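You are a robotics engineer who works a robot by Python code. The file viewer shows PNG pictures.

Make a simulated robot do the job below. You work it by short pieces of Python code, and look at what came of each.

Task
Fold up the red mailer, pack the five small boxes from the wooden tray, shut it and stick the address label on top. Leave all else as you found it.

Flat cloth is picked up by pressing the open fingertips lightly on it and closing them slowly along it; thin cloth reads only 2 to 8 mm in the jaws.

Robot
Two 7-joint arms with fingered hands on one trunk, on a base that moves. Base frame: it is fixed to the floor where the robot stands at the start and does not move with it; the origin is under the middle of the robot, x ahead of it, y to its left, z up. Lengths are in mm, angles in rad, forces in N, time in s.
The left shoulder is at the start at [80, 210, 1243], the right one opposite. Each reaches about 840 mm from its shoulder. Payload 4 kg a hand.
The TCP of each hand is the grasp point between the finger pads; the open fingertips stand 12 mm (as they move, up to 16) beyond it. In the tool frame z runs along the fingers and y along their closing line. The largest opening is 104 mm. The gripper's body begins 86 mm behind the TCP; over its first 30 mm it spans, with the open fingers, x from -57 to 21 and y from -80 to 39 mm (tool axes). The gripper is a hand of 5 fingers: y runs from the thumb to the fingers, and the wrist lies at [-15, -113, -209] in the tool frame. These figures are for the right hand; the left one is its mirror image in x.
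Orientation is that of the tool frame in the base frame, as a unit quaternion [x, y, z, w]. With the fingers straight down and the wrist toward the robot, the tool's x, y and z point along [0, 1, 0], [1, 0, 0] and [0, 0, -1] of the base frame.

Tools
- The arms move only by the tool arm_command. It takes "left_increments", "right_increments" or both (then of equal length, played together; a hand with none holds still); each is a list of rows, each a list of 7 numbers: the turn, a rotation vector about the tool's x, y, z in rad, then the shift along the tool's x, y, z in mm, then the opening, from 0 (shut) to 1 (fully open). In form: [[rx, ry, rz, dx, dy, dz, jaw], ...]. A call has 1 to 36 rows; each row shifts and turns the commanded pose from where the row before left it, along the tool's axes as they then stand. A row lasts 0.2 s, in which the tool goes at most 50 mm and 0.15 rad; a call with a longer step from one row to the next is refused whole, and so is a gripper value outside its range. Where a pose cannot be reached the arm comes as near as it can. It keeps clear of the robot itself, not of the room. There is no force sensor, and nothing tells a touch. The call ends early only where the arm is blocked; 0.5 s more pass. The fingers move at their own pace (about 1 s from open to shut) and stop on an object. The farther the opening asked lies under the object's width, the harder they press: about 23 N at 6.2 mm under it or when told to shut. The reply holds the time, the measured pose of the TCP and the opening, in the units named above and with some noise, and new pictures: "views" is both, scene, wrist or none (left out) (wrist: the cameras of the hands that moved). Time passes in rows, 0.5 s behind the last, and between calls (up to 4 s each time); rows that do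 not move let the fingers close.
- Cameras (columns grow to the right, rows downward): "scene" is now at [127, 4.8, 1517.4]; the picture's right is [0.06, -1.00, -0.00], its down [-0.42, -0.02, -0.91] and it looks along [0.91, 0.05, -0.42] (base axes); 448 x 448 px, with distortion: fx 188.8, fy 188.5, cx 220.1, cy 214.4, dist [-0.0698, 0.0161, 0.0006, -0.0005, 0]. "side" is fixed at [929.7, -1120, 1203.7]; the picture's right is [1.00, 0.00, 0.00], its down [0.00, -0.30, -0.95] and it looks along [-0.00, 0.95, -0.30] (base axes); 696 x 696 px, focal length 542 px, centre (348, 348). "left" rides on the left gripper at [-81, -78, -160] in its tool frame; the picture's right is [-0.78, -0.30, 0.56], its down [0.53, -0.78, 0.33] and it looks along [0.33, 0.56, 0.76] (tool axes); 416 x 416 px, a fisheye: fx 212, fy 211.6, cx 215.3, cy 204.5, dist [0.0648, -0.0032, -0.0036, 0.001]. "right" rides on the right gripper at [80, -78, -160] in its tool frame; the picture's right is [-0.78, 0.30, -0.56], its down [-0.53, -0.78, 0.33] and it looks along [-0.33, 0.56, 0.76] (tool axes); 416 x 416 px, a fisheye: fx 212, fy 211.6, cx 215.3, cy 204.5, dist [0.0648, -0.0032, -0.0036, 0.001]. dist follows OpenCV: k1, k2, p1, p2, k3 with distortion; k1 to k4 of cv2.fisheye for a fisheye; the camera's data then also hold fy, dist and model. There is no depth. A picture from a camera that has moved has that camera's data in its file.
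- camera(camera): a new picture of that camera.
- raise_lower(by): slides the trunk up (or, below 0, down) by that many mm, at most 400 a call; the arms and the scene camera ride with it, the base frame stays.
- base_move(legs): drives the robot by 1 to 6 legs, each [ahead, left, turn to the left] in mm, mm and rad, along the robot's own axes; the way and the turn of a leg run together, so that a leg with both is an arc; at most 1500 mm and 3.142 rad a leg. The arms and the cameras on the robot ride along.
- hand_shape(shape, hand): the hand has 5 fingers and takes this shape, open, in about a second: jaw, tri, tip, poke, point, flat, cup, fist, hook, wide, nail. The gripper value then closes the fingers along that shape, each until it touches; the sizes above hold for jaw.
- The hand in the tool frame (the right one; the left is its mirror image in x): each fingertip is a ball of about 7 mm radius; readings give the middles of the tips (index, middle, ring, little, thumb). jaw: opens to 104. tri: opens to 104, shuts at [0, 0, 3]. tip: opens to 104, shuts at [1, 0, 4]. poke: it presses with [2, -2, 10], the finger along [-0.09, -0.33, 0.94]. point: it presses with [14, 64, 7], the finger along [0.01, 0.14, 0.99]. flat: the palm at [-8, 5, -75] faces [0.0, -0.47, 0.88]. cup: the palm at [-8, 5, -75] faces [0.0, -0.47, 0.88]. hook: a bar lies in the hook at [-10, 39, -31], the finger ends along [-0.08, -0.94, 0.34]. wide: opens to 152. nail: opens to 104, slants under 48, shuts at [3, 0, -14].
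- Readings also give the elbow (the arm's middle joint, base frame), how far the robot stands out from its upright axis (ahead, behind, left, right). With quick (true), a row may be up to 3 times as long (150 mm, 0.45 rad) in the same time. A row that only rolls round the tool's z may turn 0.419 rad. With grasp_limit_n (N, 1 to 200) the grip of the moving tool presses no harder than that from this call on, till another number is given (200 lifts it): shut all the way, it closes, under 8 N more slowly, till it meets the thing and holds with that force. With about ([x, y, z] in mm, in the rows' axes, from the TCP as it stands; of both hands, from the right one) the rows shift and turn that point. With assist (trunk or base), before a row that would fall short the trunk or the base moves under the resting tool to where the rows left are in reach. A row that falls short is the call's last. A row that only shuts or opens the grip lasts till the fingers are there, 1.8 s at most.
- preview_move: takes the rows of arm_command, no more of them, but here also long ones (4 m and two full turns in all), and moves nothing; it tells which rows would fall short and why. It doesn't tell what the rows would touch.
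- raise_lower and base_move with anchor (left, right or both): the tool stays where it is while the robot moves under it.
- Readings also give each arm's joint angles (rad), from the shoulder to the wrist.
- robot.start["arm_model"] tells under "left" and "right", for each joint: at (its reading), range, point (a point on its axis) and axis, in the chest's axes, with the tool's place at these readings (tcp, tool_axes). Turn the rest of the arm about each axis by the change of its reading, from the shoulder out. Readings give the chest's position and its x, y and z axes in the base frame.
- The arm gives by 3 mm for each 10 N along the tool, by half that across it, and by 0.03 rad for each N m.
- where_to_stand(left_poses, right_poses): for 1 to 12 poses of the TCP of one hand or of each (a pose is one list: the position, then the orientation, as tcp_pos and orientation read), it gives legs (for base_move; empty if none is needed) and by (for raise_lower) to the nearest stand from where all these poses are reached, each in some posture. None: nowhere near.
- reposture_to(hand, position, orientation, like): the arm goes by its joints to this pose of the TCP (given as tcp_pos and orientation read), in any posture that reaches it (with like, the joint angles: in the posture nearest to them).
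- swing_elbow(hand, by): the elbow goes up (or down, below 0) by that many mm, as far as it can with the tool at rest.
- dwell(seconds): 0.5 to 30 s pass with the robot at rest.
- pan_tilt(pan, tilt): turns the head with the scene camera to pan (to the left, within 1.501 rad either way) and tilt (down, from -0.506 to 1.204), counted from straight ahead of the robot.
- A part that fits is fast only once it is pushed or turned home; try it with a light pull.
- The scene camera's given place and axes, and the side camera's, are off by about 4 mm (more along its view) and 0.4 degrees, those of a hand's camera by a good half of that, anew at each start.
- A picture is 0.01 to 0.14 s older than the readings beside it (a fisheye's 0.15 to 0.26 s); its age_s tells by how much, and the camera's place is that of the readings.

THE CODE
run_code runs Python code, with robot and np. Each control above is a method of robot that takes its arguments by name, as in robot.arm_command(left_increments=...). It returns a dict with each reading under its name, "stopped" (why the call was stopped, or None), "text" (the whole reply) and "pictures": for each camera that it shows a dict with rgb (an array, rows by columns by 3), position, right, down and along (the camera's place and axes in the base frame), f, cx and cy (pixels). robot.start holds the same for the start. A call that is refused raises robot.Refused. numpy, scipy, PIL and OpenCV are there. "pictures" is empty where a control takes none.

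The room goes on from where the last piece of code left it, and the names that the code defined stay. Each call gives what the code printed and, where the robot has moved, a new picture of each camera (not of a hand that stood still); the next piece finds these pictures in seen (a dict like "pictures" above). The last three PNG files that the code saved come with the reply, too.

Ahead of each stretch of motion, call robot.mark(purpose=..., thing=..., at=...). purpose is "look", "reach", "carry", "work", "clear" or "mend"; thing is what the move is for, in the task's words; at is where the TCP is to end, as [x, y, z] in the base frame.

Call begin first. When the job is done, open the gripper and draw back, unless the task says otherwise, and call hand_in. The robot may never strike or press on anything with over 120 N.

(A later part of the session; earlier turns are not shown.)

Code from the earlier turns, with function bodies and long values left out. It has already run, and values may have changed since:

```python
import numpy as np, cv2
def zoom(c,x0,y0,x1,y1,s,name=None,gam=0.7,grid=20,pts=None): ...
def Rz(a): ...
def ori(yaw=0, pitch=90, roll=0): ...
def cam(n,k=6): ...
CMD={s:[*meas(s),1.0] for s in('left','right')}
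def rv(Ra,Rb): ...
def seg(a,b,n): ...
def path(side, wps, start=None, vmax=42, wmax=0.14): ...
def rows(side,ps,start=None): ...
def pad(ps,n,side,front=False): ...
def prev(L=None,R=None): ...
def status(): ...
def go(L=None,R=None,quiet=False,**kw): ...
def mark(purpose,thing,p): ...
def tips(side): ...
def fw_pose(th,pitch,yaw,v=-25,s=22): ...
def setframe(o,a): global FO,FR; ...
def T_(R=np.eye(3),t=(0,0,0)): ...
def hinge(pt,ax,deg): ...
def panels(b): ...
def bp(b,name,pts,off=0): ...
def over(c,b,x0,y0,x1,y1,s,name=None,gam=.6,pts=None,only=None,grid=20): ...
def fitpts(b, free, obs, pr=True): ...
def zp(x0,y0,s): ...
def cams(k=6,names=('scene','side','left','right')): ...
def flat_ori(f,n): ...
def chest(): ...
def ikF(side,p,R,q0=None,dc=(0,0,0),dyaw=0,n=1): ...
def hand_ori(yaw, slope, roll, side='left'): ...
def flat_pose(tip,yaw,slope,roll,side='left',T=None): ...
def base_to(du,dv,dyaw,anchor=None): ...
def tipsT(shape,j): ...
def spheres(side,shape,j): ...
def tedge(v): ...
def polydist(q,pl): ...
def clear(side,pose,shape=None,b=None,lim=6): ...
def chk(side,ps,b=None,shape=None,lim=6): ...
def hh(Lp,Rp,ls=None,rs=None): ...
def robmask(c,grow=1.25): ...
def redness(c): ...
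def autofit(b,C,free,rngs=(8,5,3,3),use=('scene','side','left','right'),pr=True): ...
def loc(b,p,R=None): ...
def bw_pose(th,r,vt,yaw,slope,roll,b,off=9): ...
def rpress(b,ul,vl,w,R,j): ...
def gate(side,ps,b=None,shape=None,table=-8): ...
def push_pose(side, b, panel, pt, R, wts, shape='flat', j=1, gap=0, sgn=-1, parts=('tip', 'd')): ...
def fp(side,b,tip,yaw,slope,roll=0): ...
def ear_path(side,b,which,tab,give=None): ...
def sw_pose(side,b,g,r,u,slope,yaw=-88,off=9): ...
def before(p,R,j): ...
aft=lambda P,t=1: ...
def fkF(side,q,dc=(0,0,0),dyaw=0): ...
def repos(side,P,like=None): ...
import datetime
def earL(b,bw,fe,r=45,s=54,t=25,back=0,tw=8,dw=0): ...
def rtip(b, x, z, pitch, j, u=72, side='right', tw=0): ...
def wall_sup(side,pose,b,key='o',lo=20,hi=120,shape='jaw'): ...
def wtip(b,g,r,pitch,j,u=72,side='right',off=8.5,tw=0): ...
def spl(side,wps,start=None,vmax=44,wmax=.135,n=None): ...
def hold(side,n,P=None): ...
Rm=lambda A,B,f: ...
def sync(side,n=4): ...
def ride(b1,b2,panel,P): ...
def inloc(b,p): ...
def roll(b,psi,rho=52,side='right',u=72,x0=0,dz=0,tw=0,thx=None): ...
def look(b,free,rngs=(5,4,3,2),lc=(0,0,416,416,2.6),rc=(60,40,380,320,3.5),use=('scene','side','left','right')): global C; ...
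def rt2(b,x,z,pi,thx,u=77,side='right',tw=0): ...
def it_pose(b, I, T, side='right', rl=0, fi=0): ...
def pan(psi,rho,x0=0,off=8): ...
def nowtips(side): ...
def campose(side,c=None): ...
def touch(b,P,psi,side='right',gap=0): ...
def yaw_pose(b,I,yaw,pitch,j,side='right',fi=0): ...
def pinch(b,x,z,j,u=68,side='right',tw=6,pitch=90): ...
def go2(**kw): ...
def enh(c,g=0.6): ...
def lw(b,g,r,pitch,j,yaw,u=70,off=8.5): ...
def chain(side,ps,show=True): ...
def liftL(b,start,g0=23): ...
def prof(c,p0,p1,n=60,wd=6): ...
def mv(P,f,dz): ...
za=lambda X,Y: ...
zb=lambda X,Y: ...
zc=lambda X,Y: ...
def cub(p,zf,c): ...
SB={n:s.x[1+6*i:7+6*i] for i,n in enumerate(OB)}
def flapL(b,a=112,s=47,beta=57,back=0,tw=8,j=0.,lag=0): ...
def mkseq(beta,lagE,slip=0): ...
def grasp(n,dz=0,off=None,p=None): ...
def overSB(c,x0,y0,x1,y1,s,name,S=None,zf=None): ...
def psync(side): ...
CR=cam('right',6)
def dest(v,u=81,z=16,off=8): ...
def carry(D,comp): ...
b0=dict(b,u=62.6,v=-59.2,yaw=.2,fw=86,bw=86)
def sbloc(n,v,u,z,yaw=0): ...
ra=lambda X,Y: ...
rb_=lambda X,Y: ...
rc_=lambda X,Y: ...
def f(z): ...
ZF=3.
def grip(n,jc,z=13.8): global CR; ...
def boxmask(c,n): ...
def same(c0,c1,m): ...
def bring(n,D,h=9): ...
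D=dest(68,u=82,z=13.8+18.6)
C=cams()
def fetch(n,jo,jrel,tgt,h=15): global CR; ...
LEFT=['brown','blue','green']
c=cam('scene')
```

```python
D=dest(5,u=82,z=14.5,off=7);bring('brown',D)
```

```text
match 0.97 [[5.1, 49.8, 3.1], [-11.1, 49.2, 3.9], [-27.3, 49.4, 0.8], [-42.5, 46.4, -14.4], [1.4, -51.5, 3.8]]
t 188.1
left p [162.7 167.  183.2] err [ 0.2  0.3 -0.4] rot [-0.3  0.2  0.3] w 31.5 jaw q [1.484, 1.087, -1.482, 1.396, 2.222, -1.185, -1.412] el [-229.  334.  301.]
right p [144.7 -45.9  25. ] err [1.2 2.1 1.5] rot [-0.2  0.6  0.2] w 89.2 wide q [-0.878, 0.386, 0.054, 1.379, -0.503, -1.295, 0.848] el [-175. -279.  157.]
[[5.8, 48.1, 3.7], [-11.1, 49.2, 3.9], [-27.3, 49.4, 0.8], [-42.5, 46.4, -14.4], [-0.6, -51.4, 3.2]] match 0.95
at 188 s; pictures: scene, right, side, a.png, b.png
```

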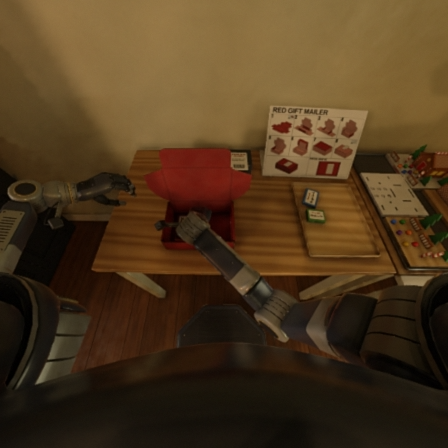

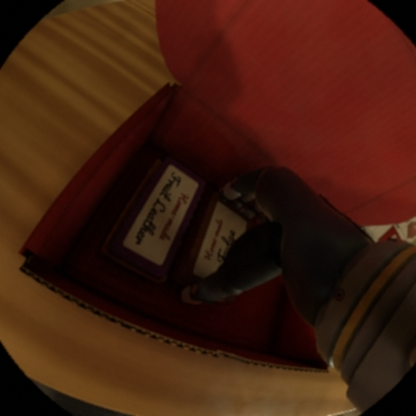

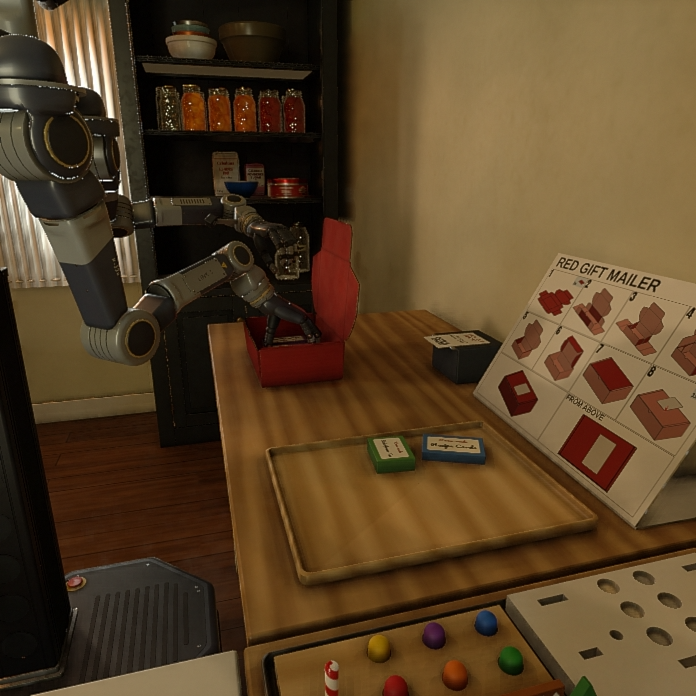

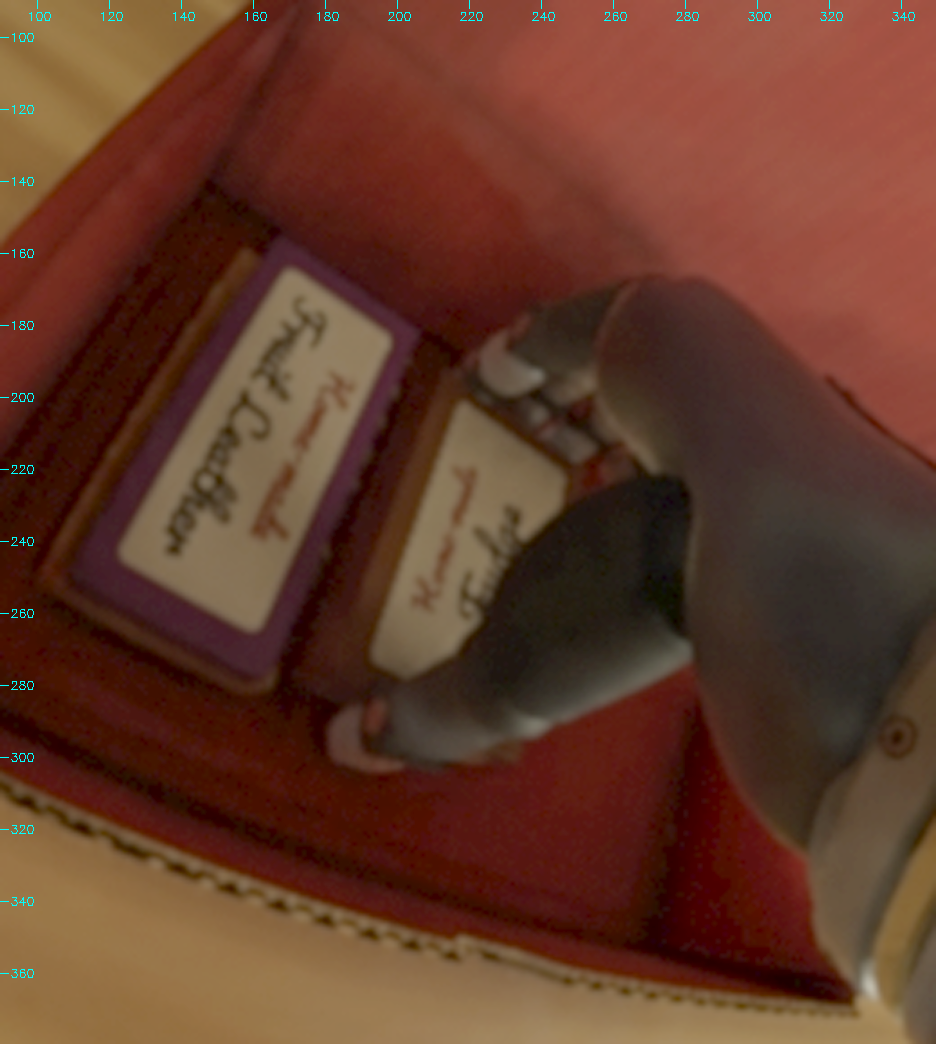

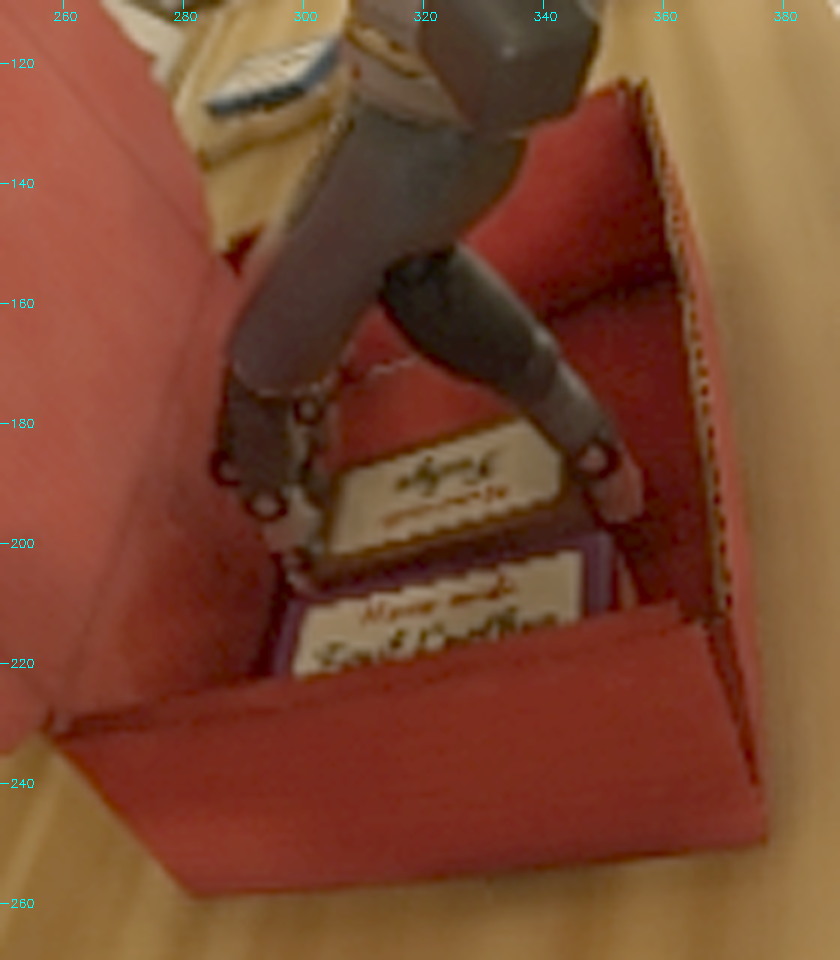

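```python
LEFT=['blue','green']
fetch('blue',(89.8+12)/152,(89.2+12)/152,D[0]+[0,0,-0.3])
c=cam('scene');over(c,b0,130,140,270,270,7,'b.png',gam=.5)
```

```text
t 190.0
left p [162.7 167.  183.3] err [ 0.2  0.3 -0.3] rot [-0.3  0.2  0.3] w 31.5 jaw q [1.484, 1.087, -1.482, 1.396, 2.222, -1.185, -1.412] el [-229.  334.  301.]
right p [146.6 -46.6  15.1] err [2.  0.3 0.9] rot [-0.2  0.6  0.2] w 97.3 wide q [-0.873, 0.375, 0.054, 1.358, -0.504, -1.264, 0.859] el [-175. -280.  156.]
t 194.1
left p [162.6 166.7 183.4] err [ 0.1 -0.  -0.2] rot [-0.3  0.2  0.3] w 31.5 jaw q [1.485, 1.087, -1.48, 1.396, 2.224, -1.189, -1.414] el [-229.  334.  301.]
right p [ 299.9 -528.1   28.6] err [ 1.1  0.3 -2.9] rot [0.1 0.5 0.1] w 97.6 wide q [0.023, 0.621, 0.541, 1.129, -0.246, -1.018, -0.082] el [ -72. -344.  189.]
[[ 59.   13.   23.9]
 [ 57.3  -3.   22.7]
 [ 58.8 -20.1  26.1]
 [ 56.9 -35.3  44.9]
 [-58.6   7.8  22.3]]
at 194 s; pictures: scene, right, side, a.png, b.png
```

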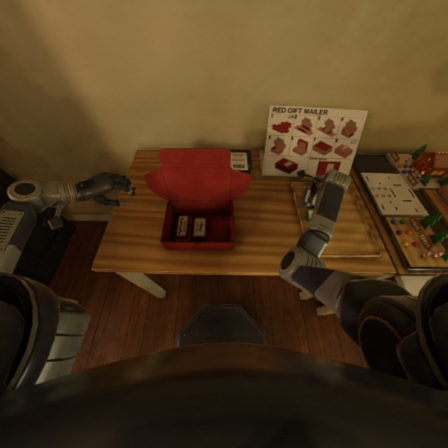

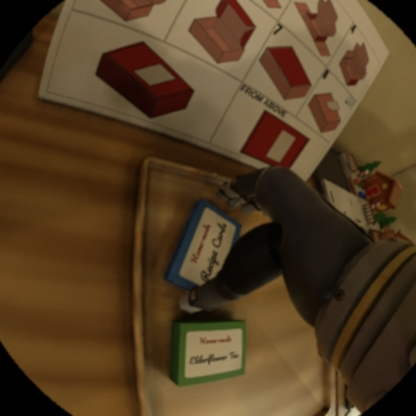

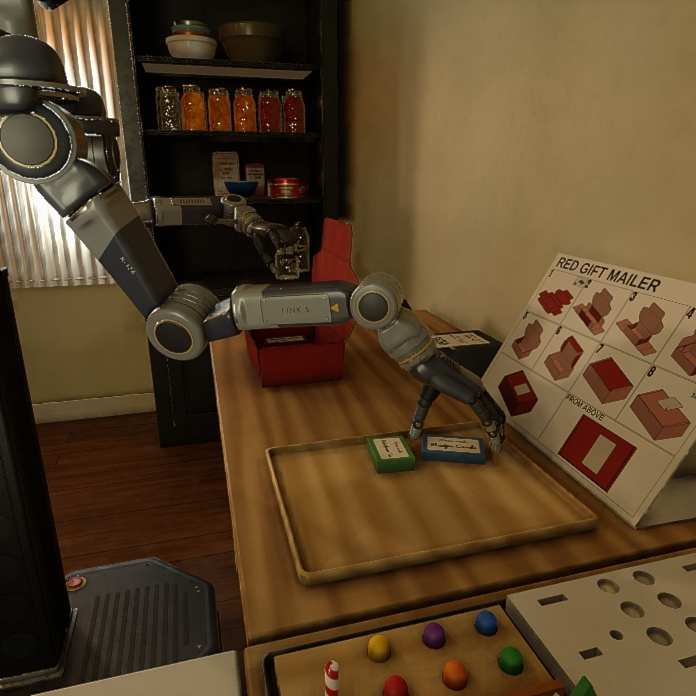

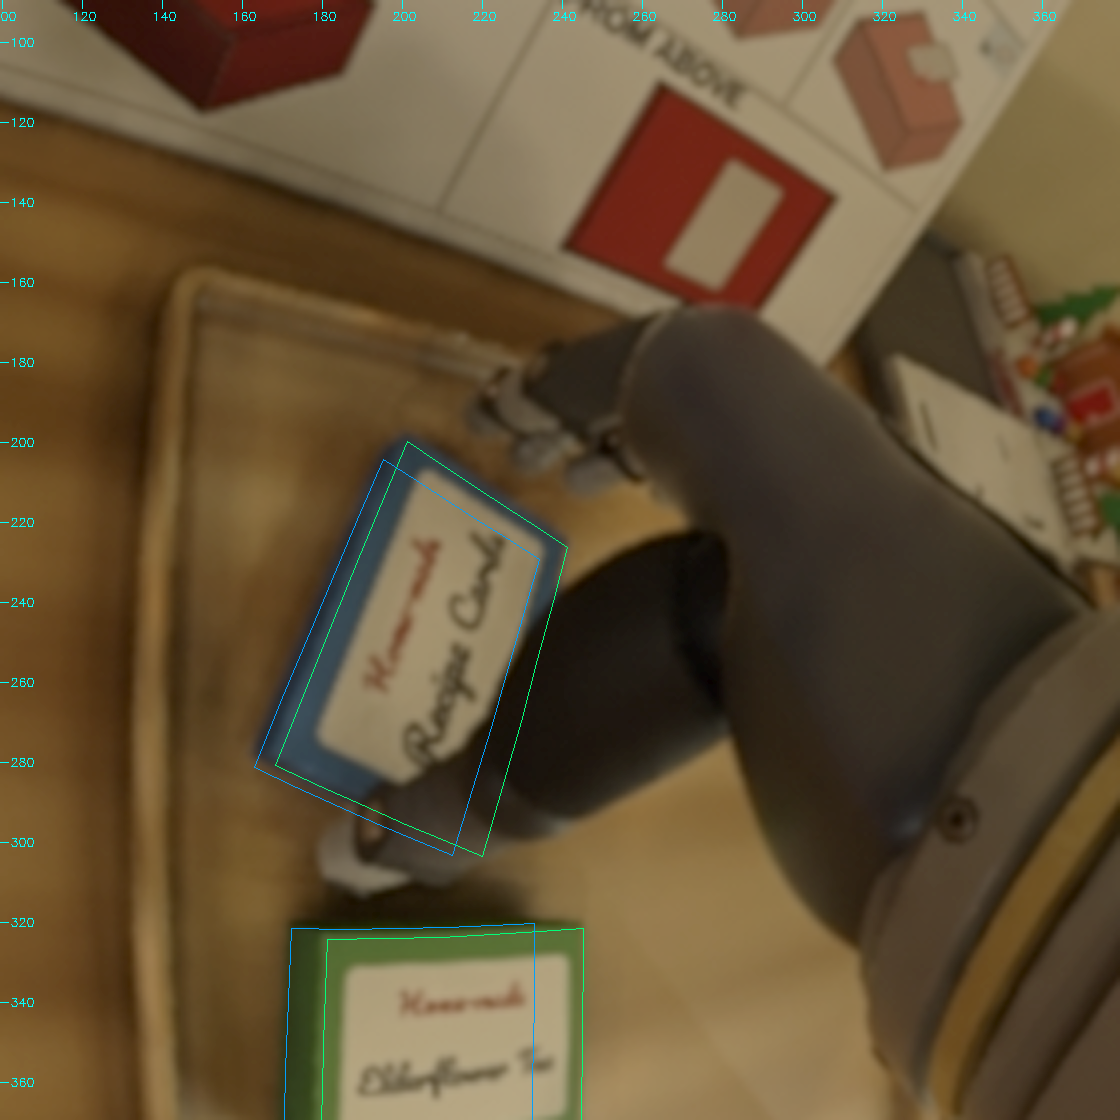

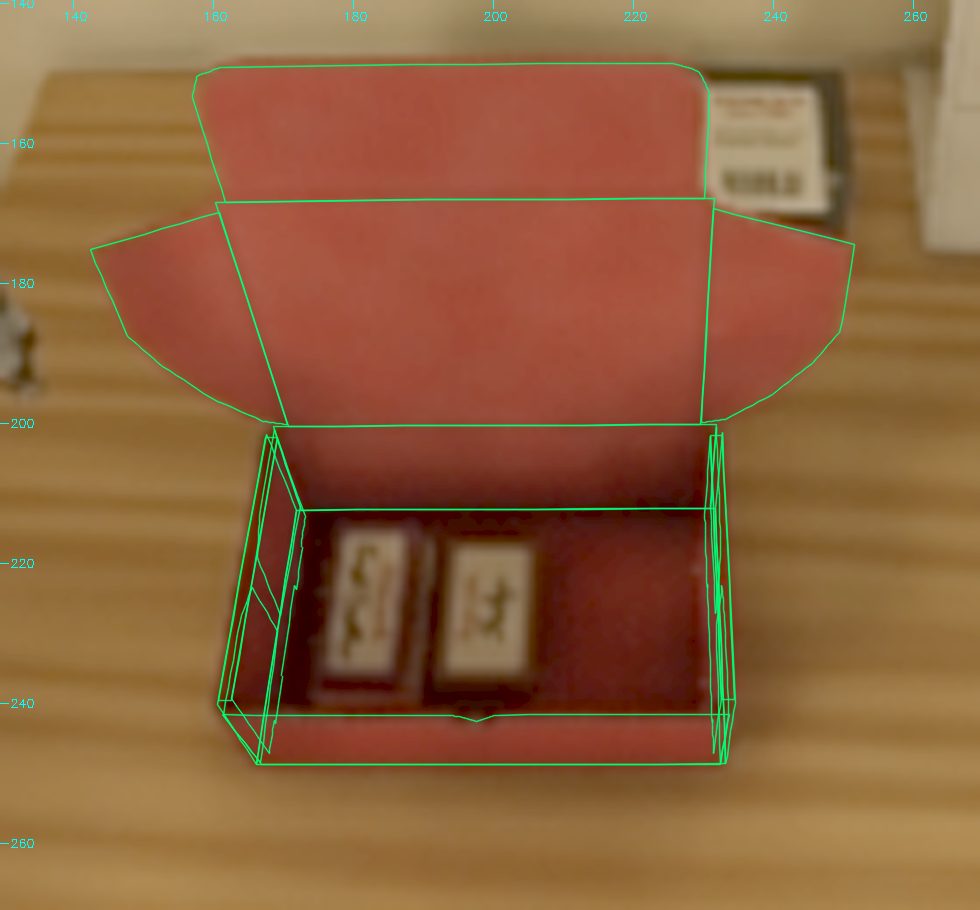

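```python
grip('blue',(89.8-12)/152,z=13.3)
```

```text
t 195.6
left p [162.4 166.9 183.3] err [-0.1  0.1 -0.3] rot [-0.3  0.2  0.3] w 31.5 jaw q [1.484, 1.087, -1.48, 1.395, 2.224, -1.189, -1.414] el [-229.  334.  301.]
right p [ 300.2 -530.6   15.9] err [ 1.4 -2.2  2.6] rot [-0.3  0.6  0.2] w 84.5 wide q [0.033, 0.611, 0.541, 1.094, -0.237, -0.965, -0.086] el [ -72. -346.  186.]
[[5.5, 50.0, 4.0], [-10.3, 50.5, 3.6], [-27.5, 49.4, 0.0], [-43.5, 49.1, -15.0], [0.5, -53.4, 1.7]]
[[ 49.5  11.3   7. ]
 [ 49.   -5.9   7. ]
 [ 48.4 -23.2  11. ]
 [ 47.6 -38.4  26. ]
 [-53.7   5.5   7. ]]
at 196 s; pictures: scene, right, side, a.png, b.png
```

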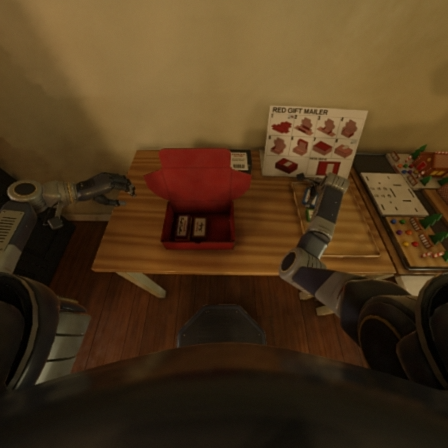

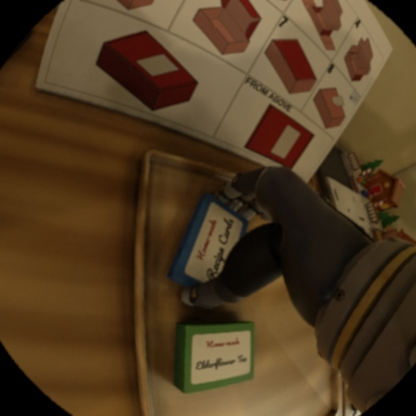

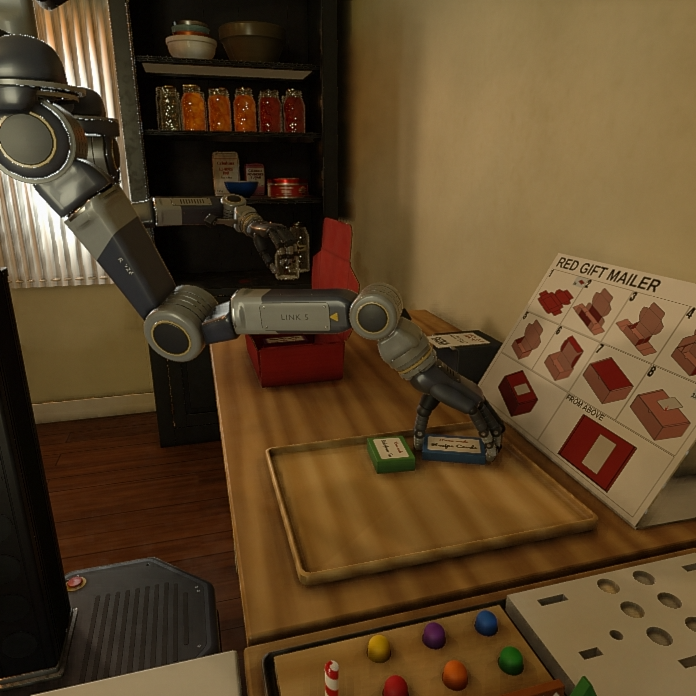

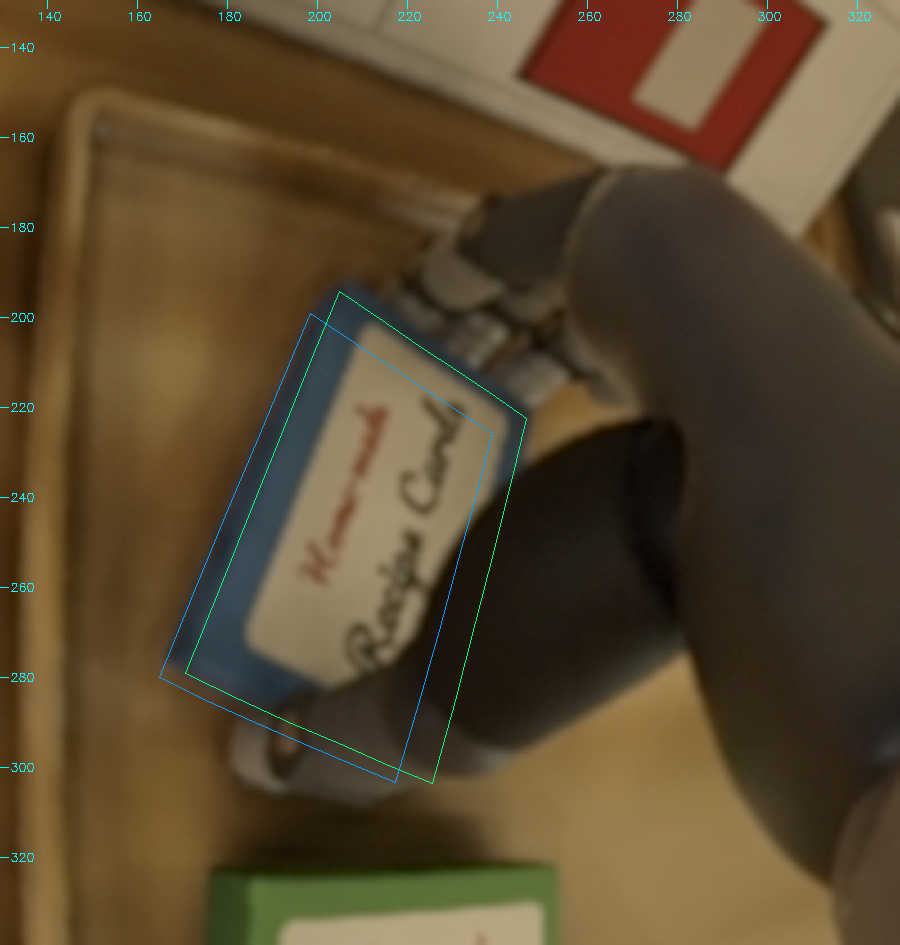

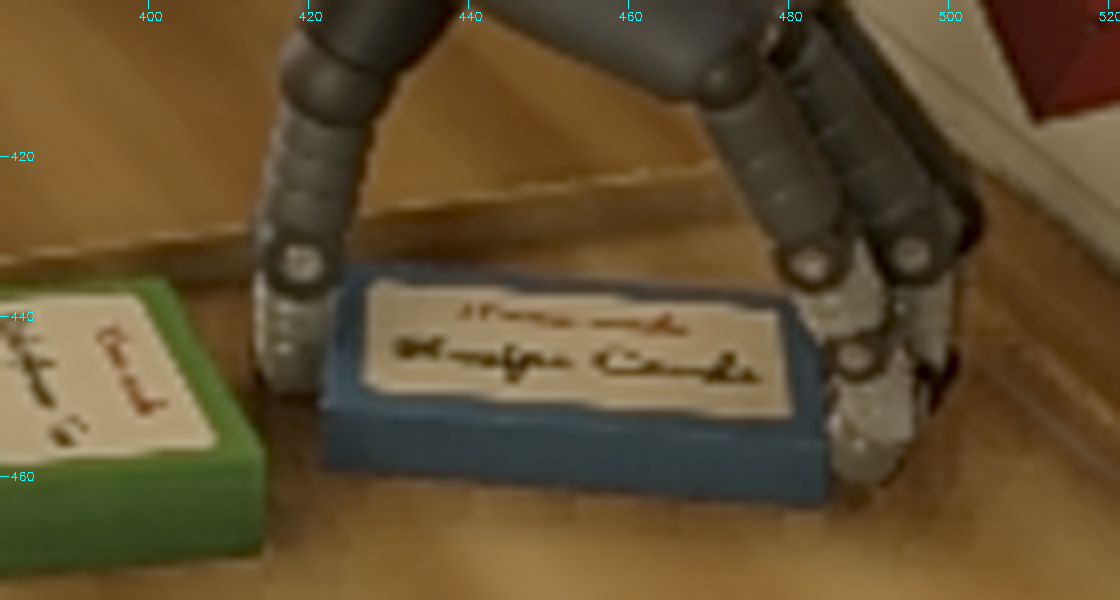

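```python
D=dest(5,u=82.5,z=33.5,off=5.7);bring('blue',D)
```

```text
match 0.94 [[4.8, 50.0, 3.7], [-10.3, 50.5, 3.6], [-27.9, 49.7, 0.6], [-43.2, 46.1, -14.8], [1.0, -49.2, 2.8]]
t 200.6
left p [162.7 167.  183.3] err [ 0.2  0.3 -0.3] rot [-0.3  0.1  0.3] w 31.5 jaw q [1.484, 1.087, -1.48, 1.398, 2.222, -1.187, -1.41] el [-229.  334.  301.]
right p [141.3 -50.5  38.9] err [-2.8 -1.2 -3.6] rot [-0.1  0.6  0.3] w 83.6 wide q [-0.867, 0.384, 0.04, 1.433, -0.496, -1.347, 0.826] el [-172. -277.  156.]
[[6.2, 49.9, 3.8], [-10.3, 50.5, 3.6], [-29.0, 49.6, 0.7], [-42.8, 45.5, -12.9], [-0.4, -49.3, 2.5]] match 0.94
at 201 s; pictures: scene, right, side, a.png, b.png
```

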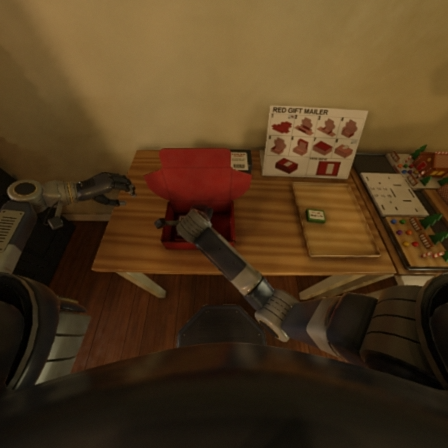

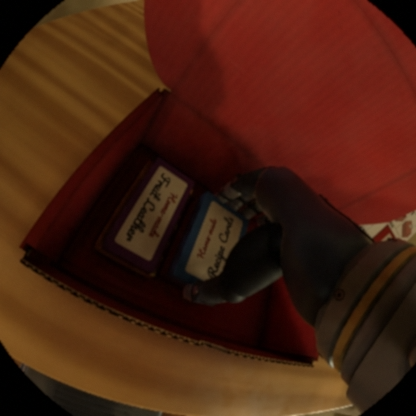

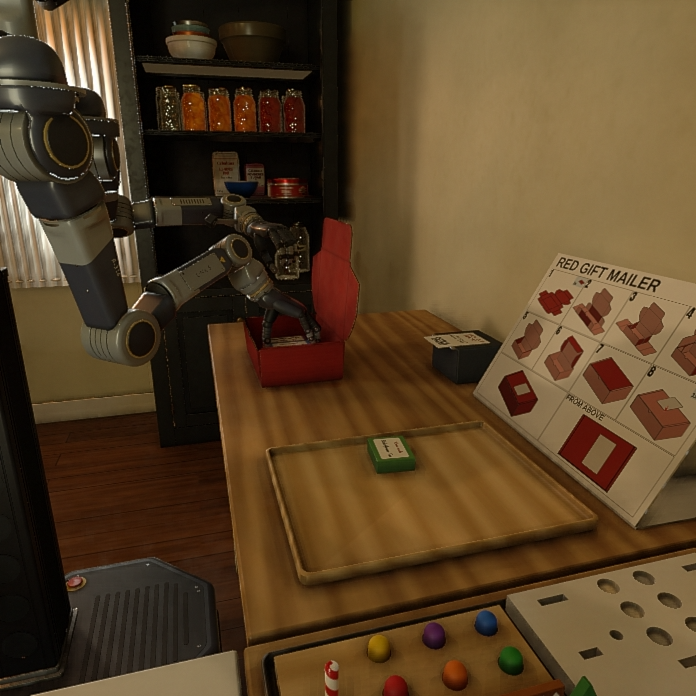

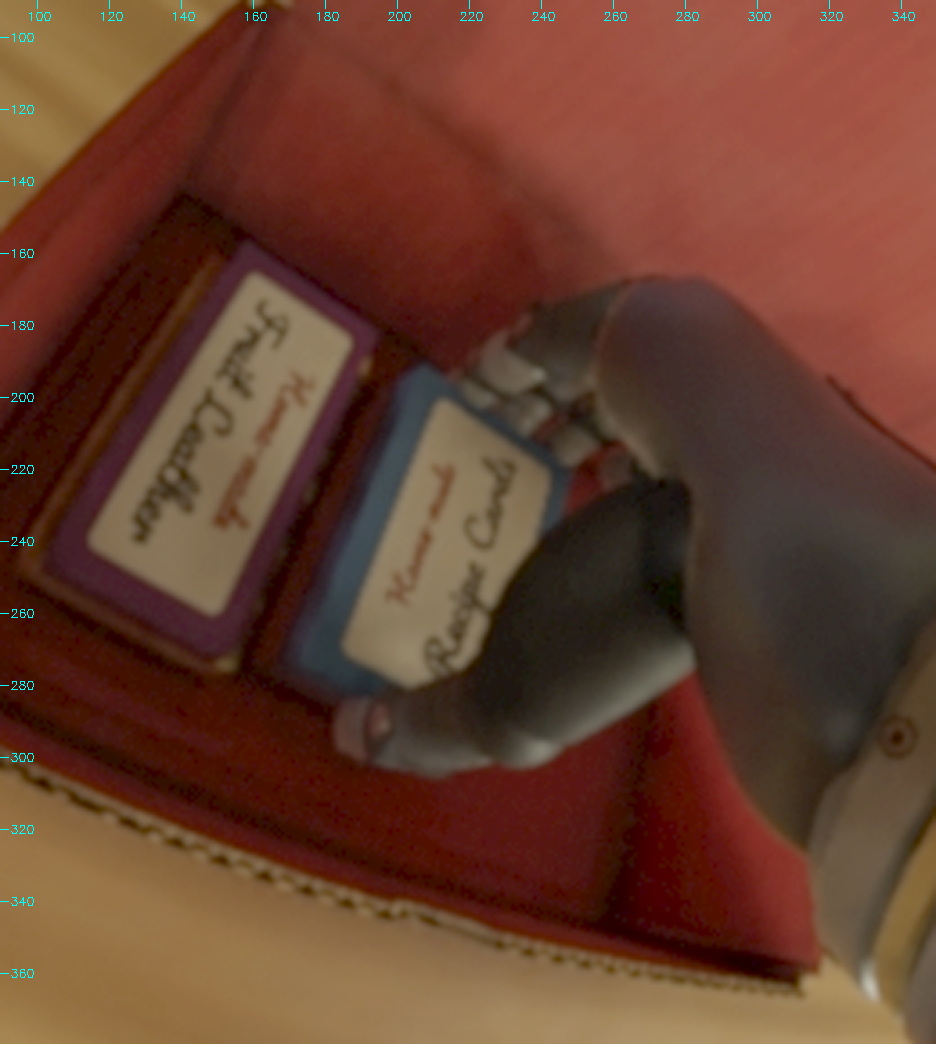

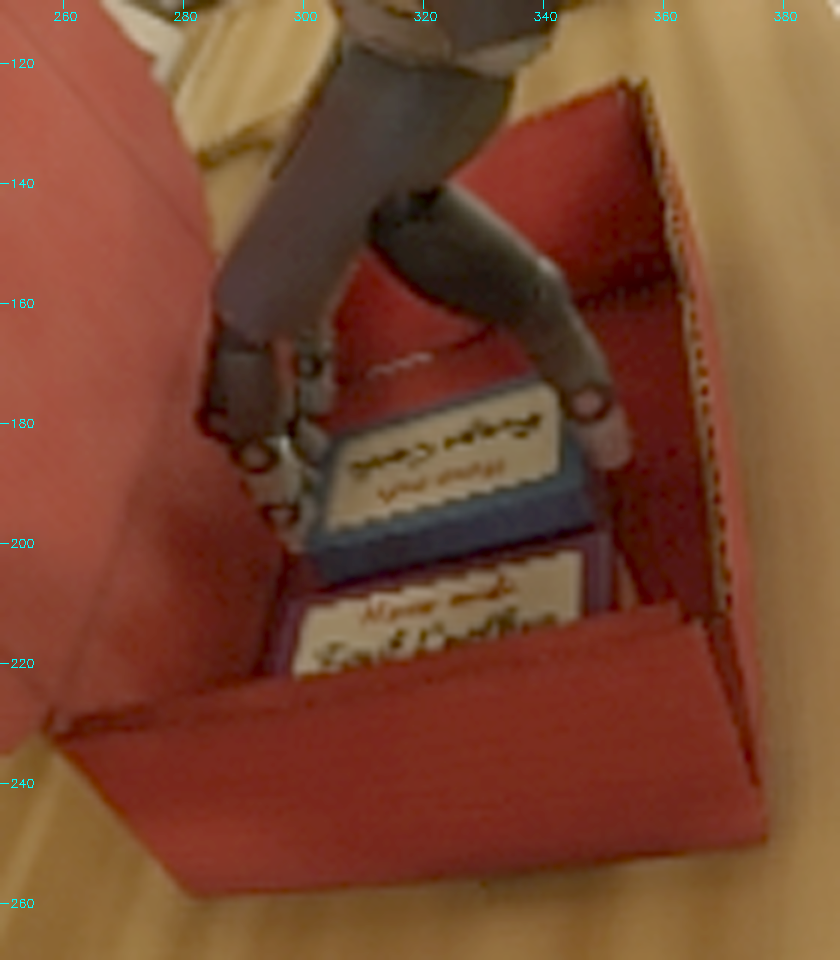

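```python
LEFT=['green']
fetch('green',(54+14)/152,(89.8+12)/152,D[0]+[0,0,-0.3],h=17)
c=cam('scene');over(c,b0,130,140,270,270,7,'b.png',gam=.5)
```

```text
t 206.1
left p [162.6 167.1 183.3] err [ 0.1  0.3 -0.3] rot [-0.3  0.1  0.3] w 31.5 jaw q [1.484, 1.087, -1.48, 1.396, 2.222, -1.187, -1.41] el [-229.  334.  301.]
right p [146.2 -48.1  35.5] err [1.1 0.1 2.3] rot [-0.1  0.6  0.3] w 97.4 wide q [-0.864, 0.396, 0.04, 1.405, -0.497, -1.333, 0.831] el [-171. -275.  156.]
t 209.9
left p [162.6 166.7 183.4] err [ 0.1 -0.  -0.2] rot [-0.3  0.1  0.3] w 31.5 jaw q [1.484, 1.089, -1.48, 1.396, 2.224, -1.189, -1.41] el [-227.  335.  298.]
right p [ 200.3 -515.6   34. ] err [0.1 4.5 0.5] rot [-0.3  0.5  0.4] w 68.3 wide q [0.012, 0.344, 0.627, 1.527, 0.147, -1.229, -0.55] el [-146. -342.  150.]
[[ 41.   17.7  27.8]
 [ 40.7   0.8  28.2]
 [ 41.6 -16.   31.1]
 [ 42.1 -29.9  44.8]
 [-42.7  13.3  27.6]]
at 210 s; pictures: scene, right, side, a.png, b.png
```

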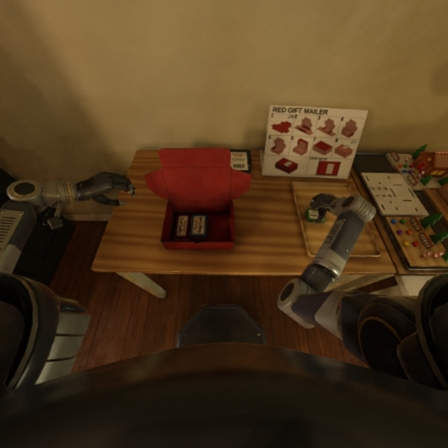

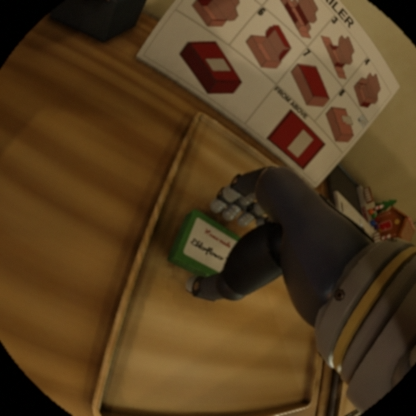

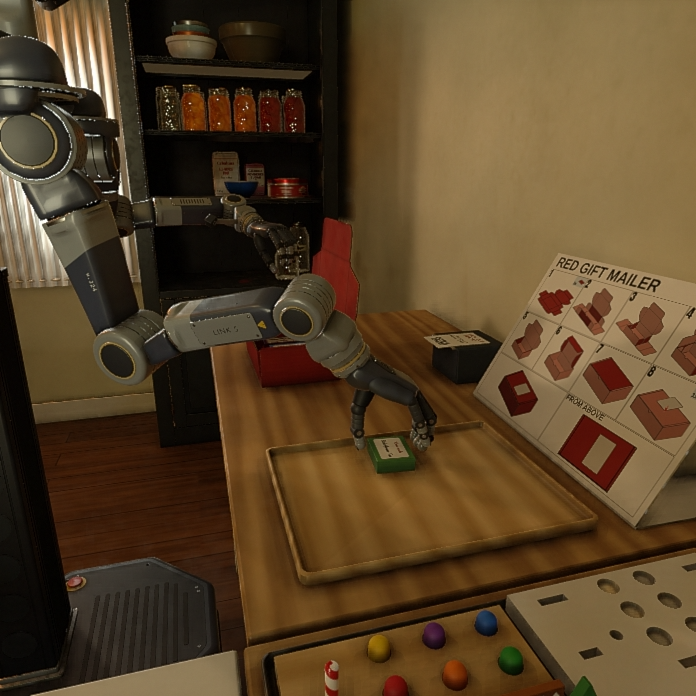

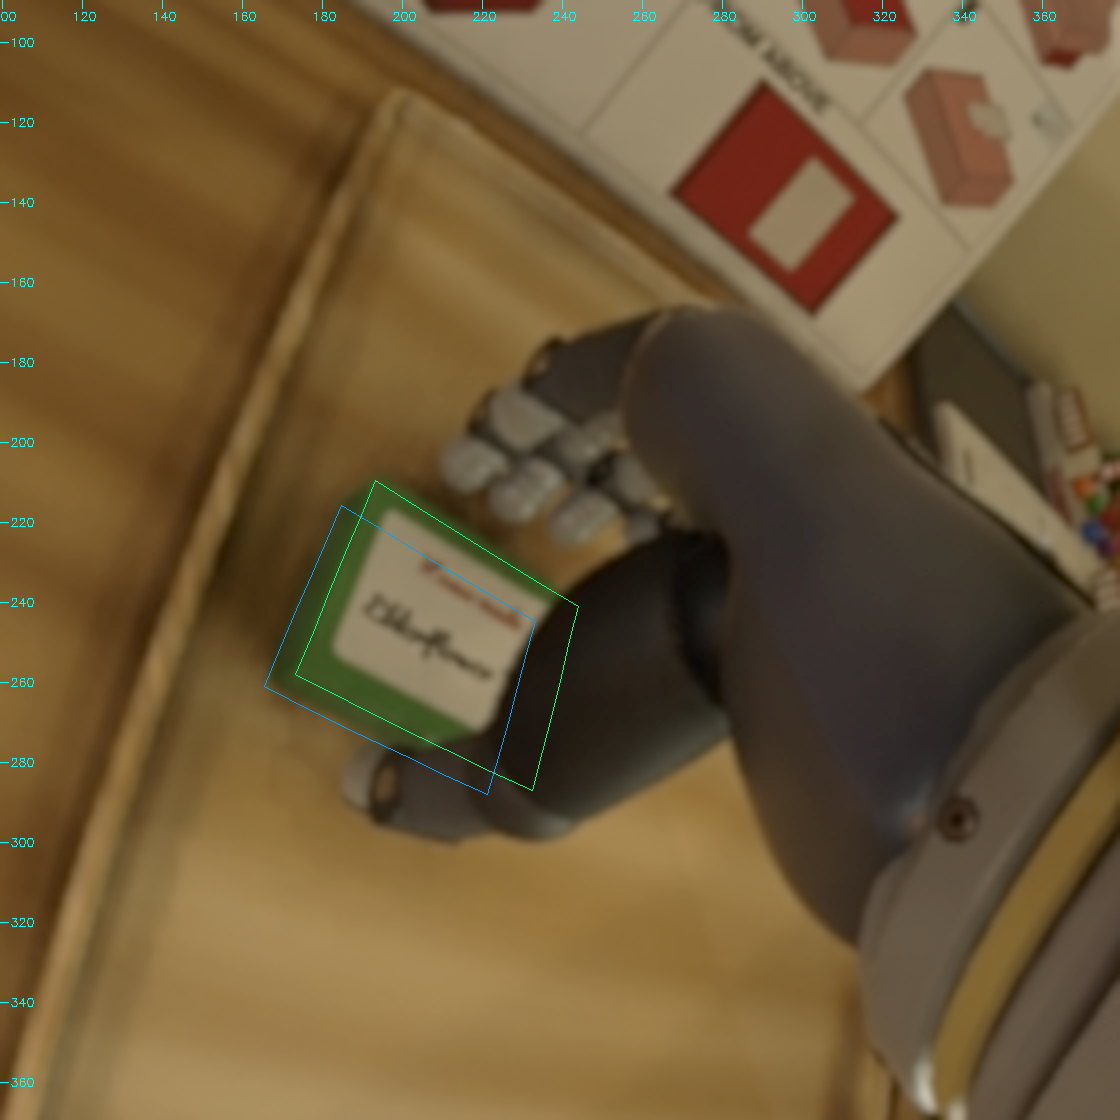

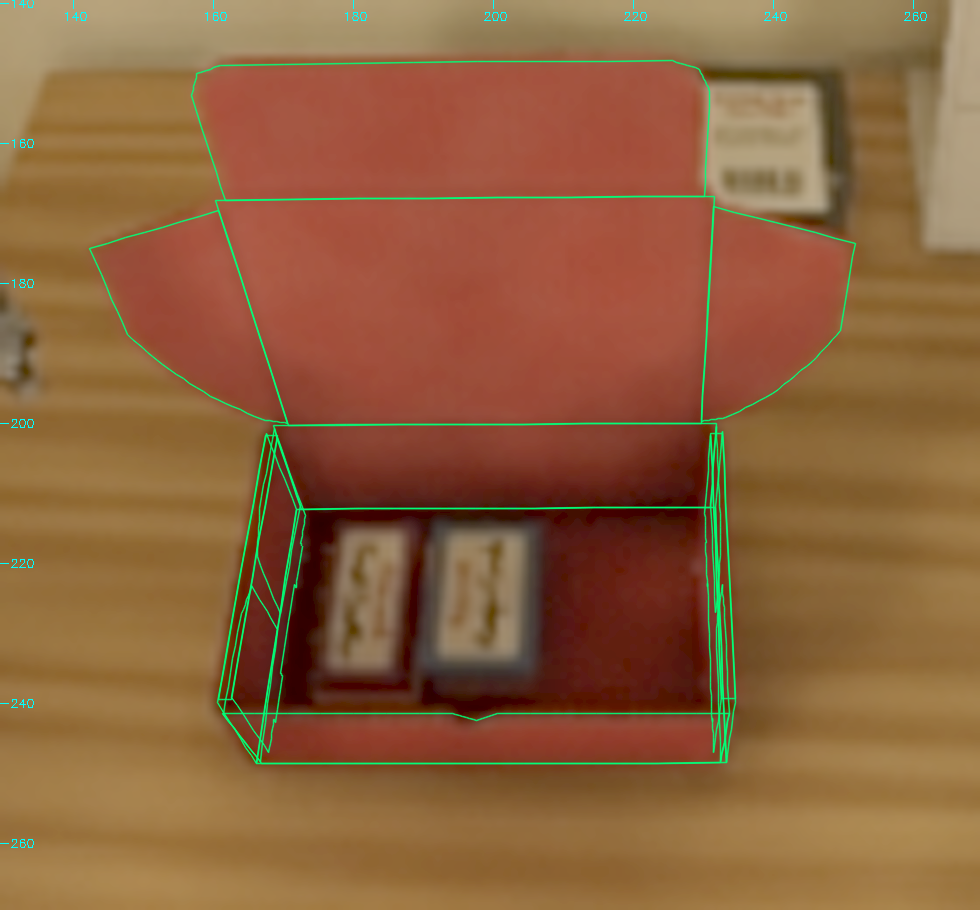

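```python
grip('green',(54-12)/152,z=15.8)
```

```text
t 211.9
left p [162.4 166.8 183.4] err [-0.1  0.  -0.2] rot [-0.3  0.1  0.3] w 31.5 jaw q [1.482, 1.089, -1.48, 1.395, 2.224, -1.189, -1.41] el [-227.  335.  298.]
right p [ 201.4 -523.9   17.6] err [ 1.1 -3.7  1.8] rot [-0.1  0.6  0.4] w 44.5 wide q [0.028, 0.34, 0.63, 1.475, 0.161, -1.183, -0.578] el [-143. -342.  151.]
[[6.4, 30.6, 3.3], [-11.0, 30.5, 3.2], [-27.1, 29.0, 1.2], [-43.0, 26.1, -11.9], [0.7, -32.7, 3.7]]
[[ 29.4  11.7  10. ]
 [ 29.6  -4.6  10. ]
 [ 28.8 -20.7  12. ]
 [ 25.8 -37.4  25. ]
 [-33.2   7.5   9. ]]
at 212 s; pictures: scene, right, side, a.png, b.png
```

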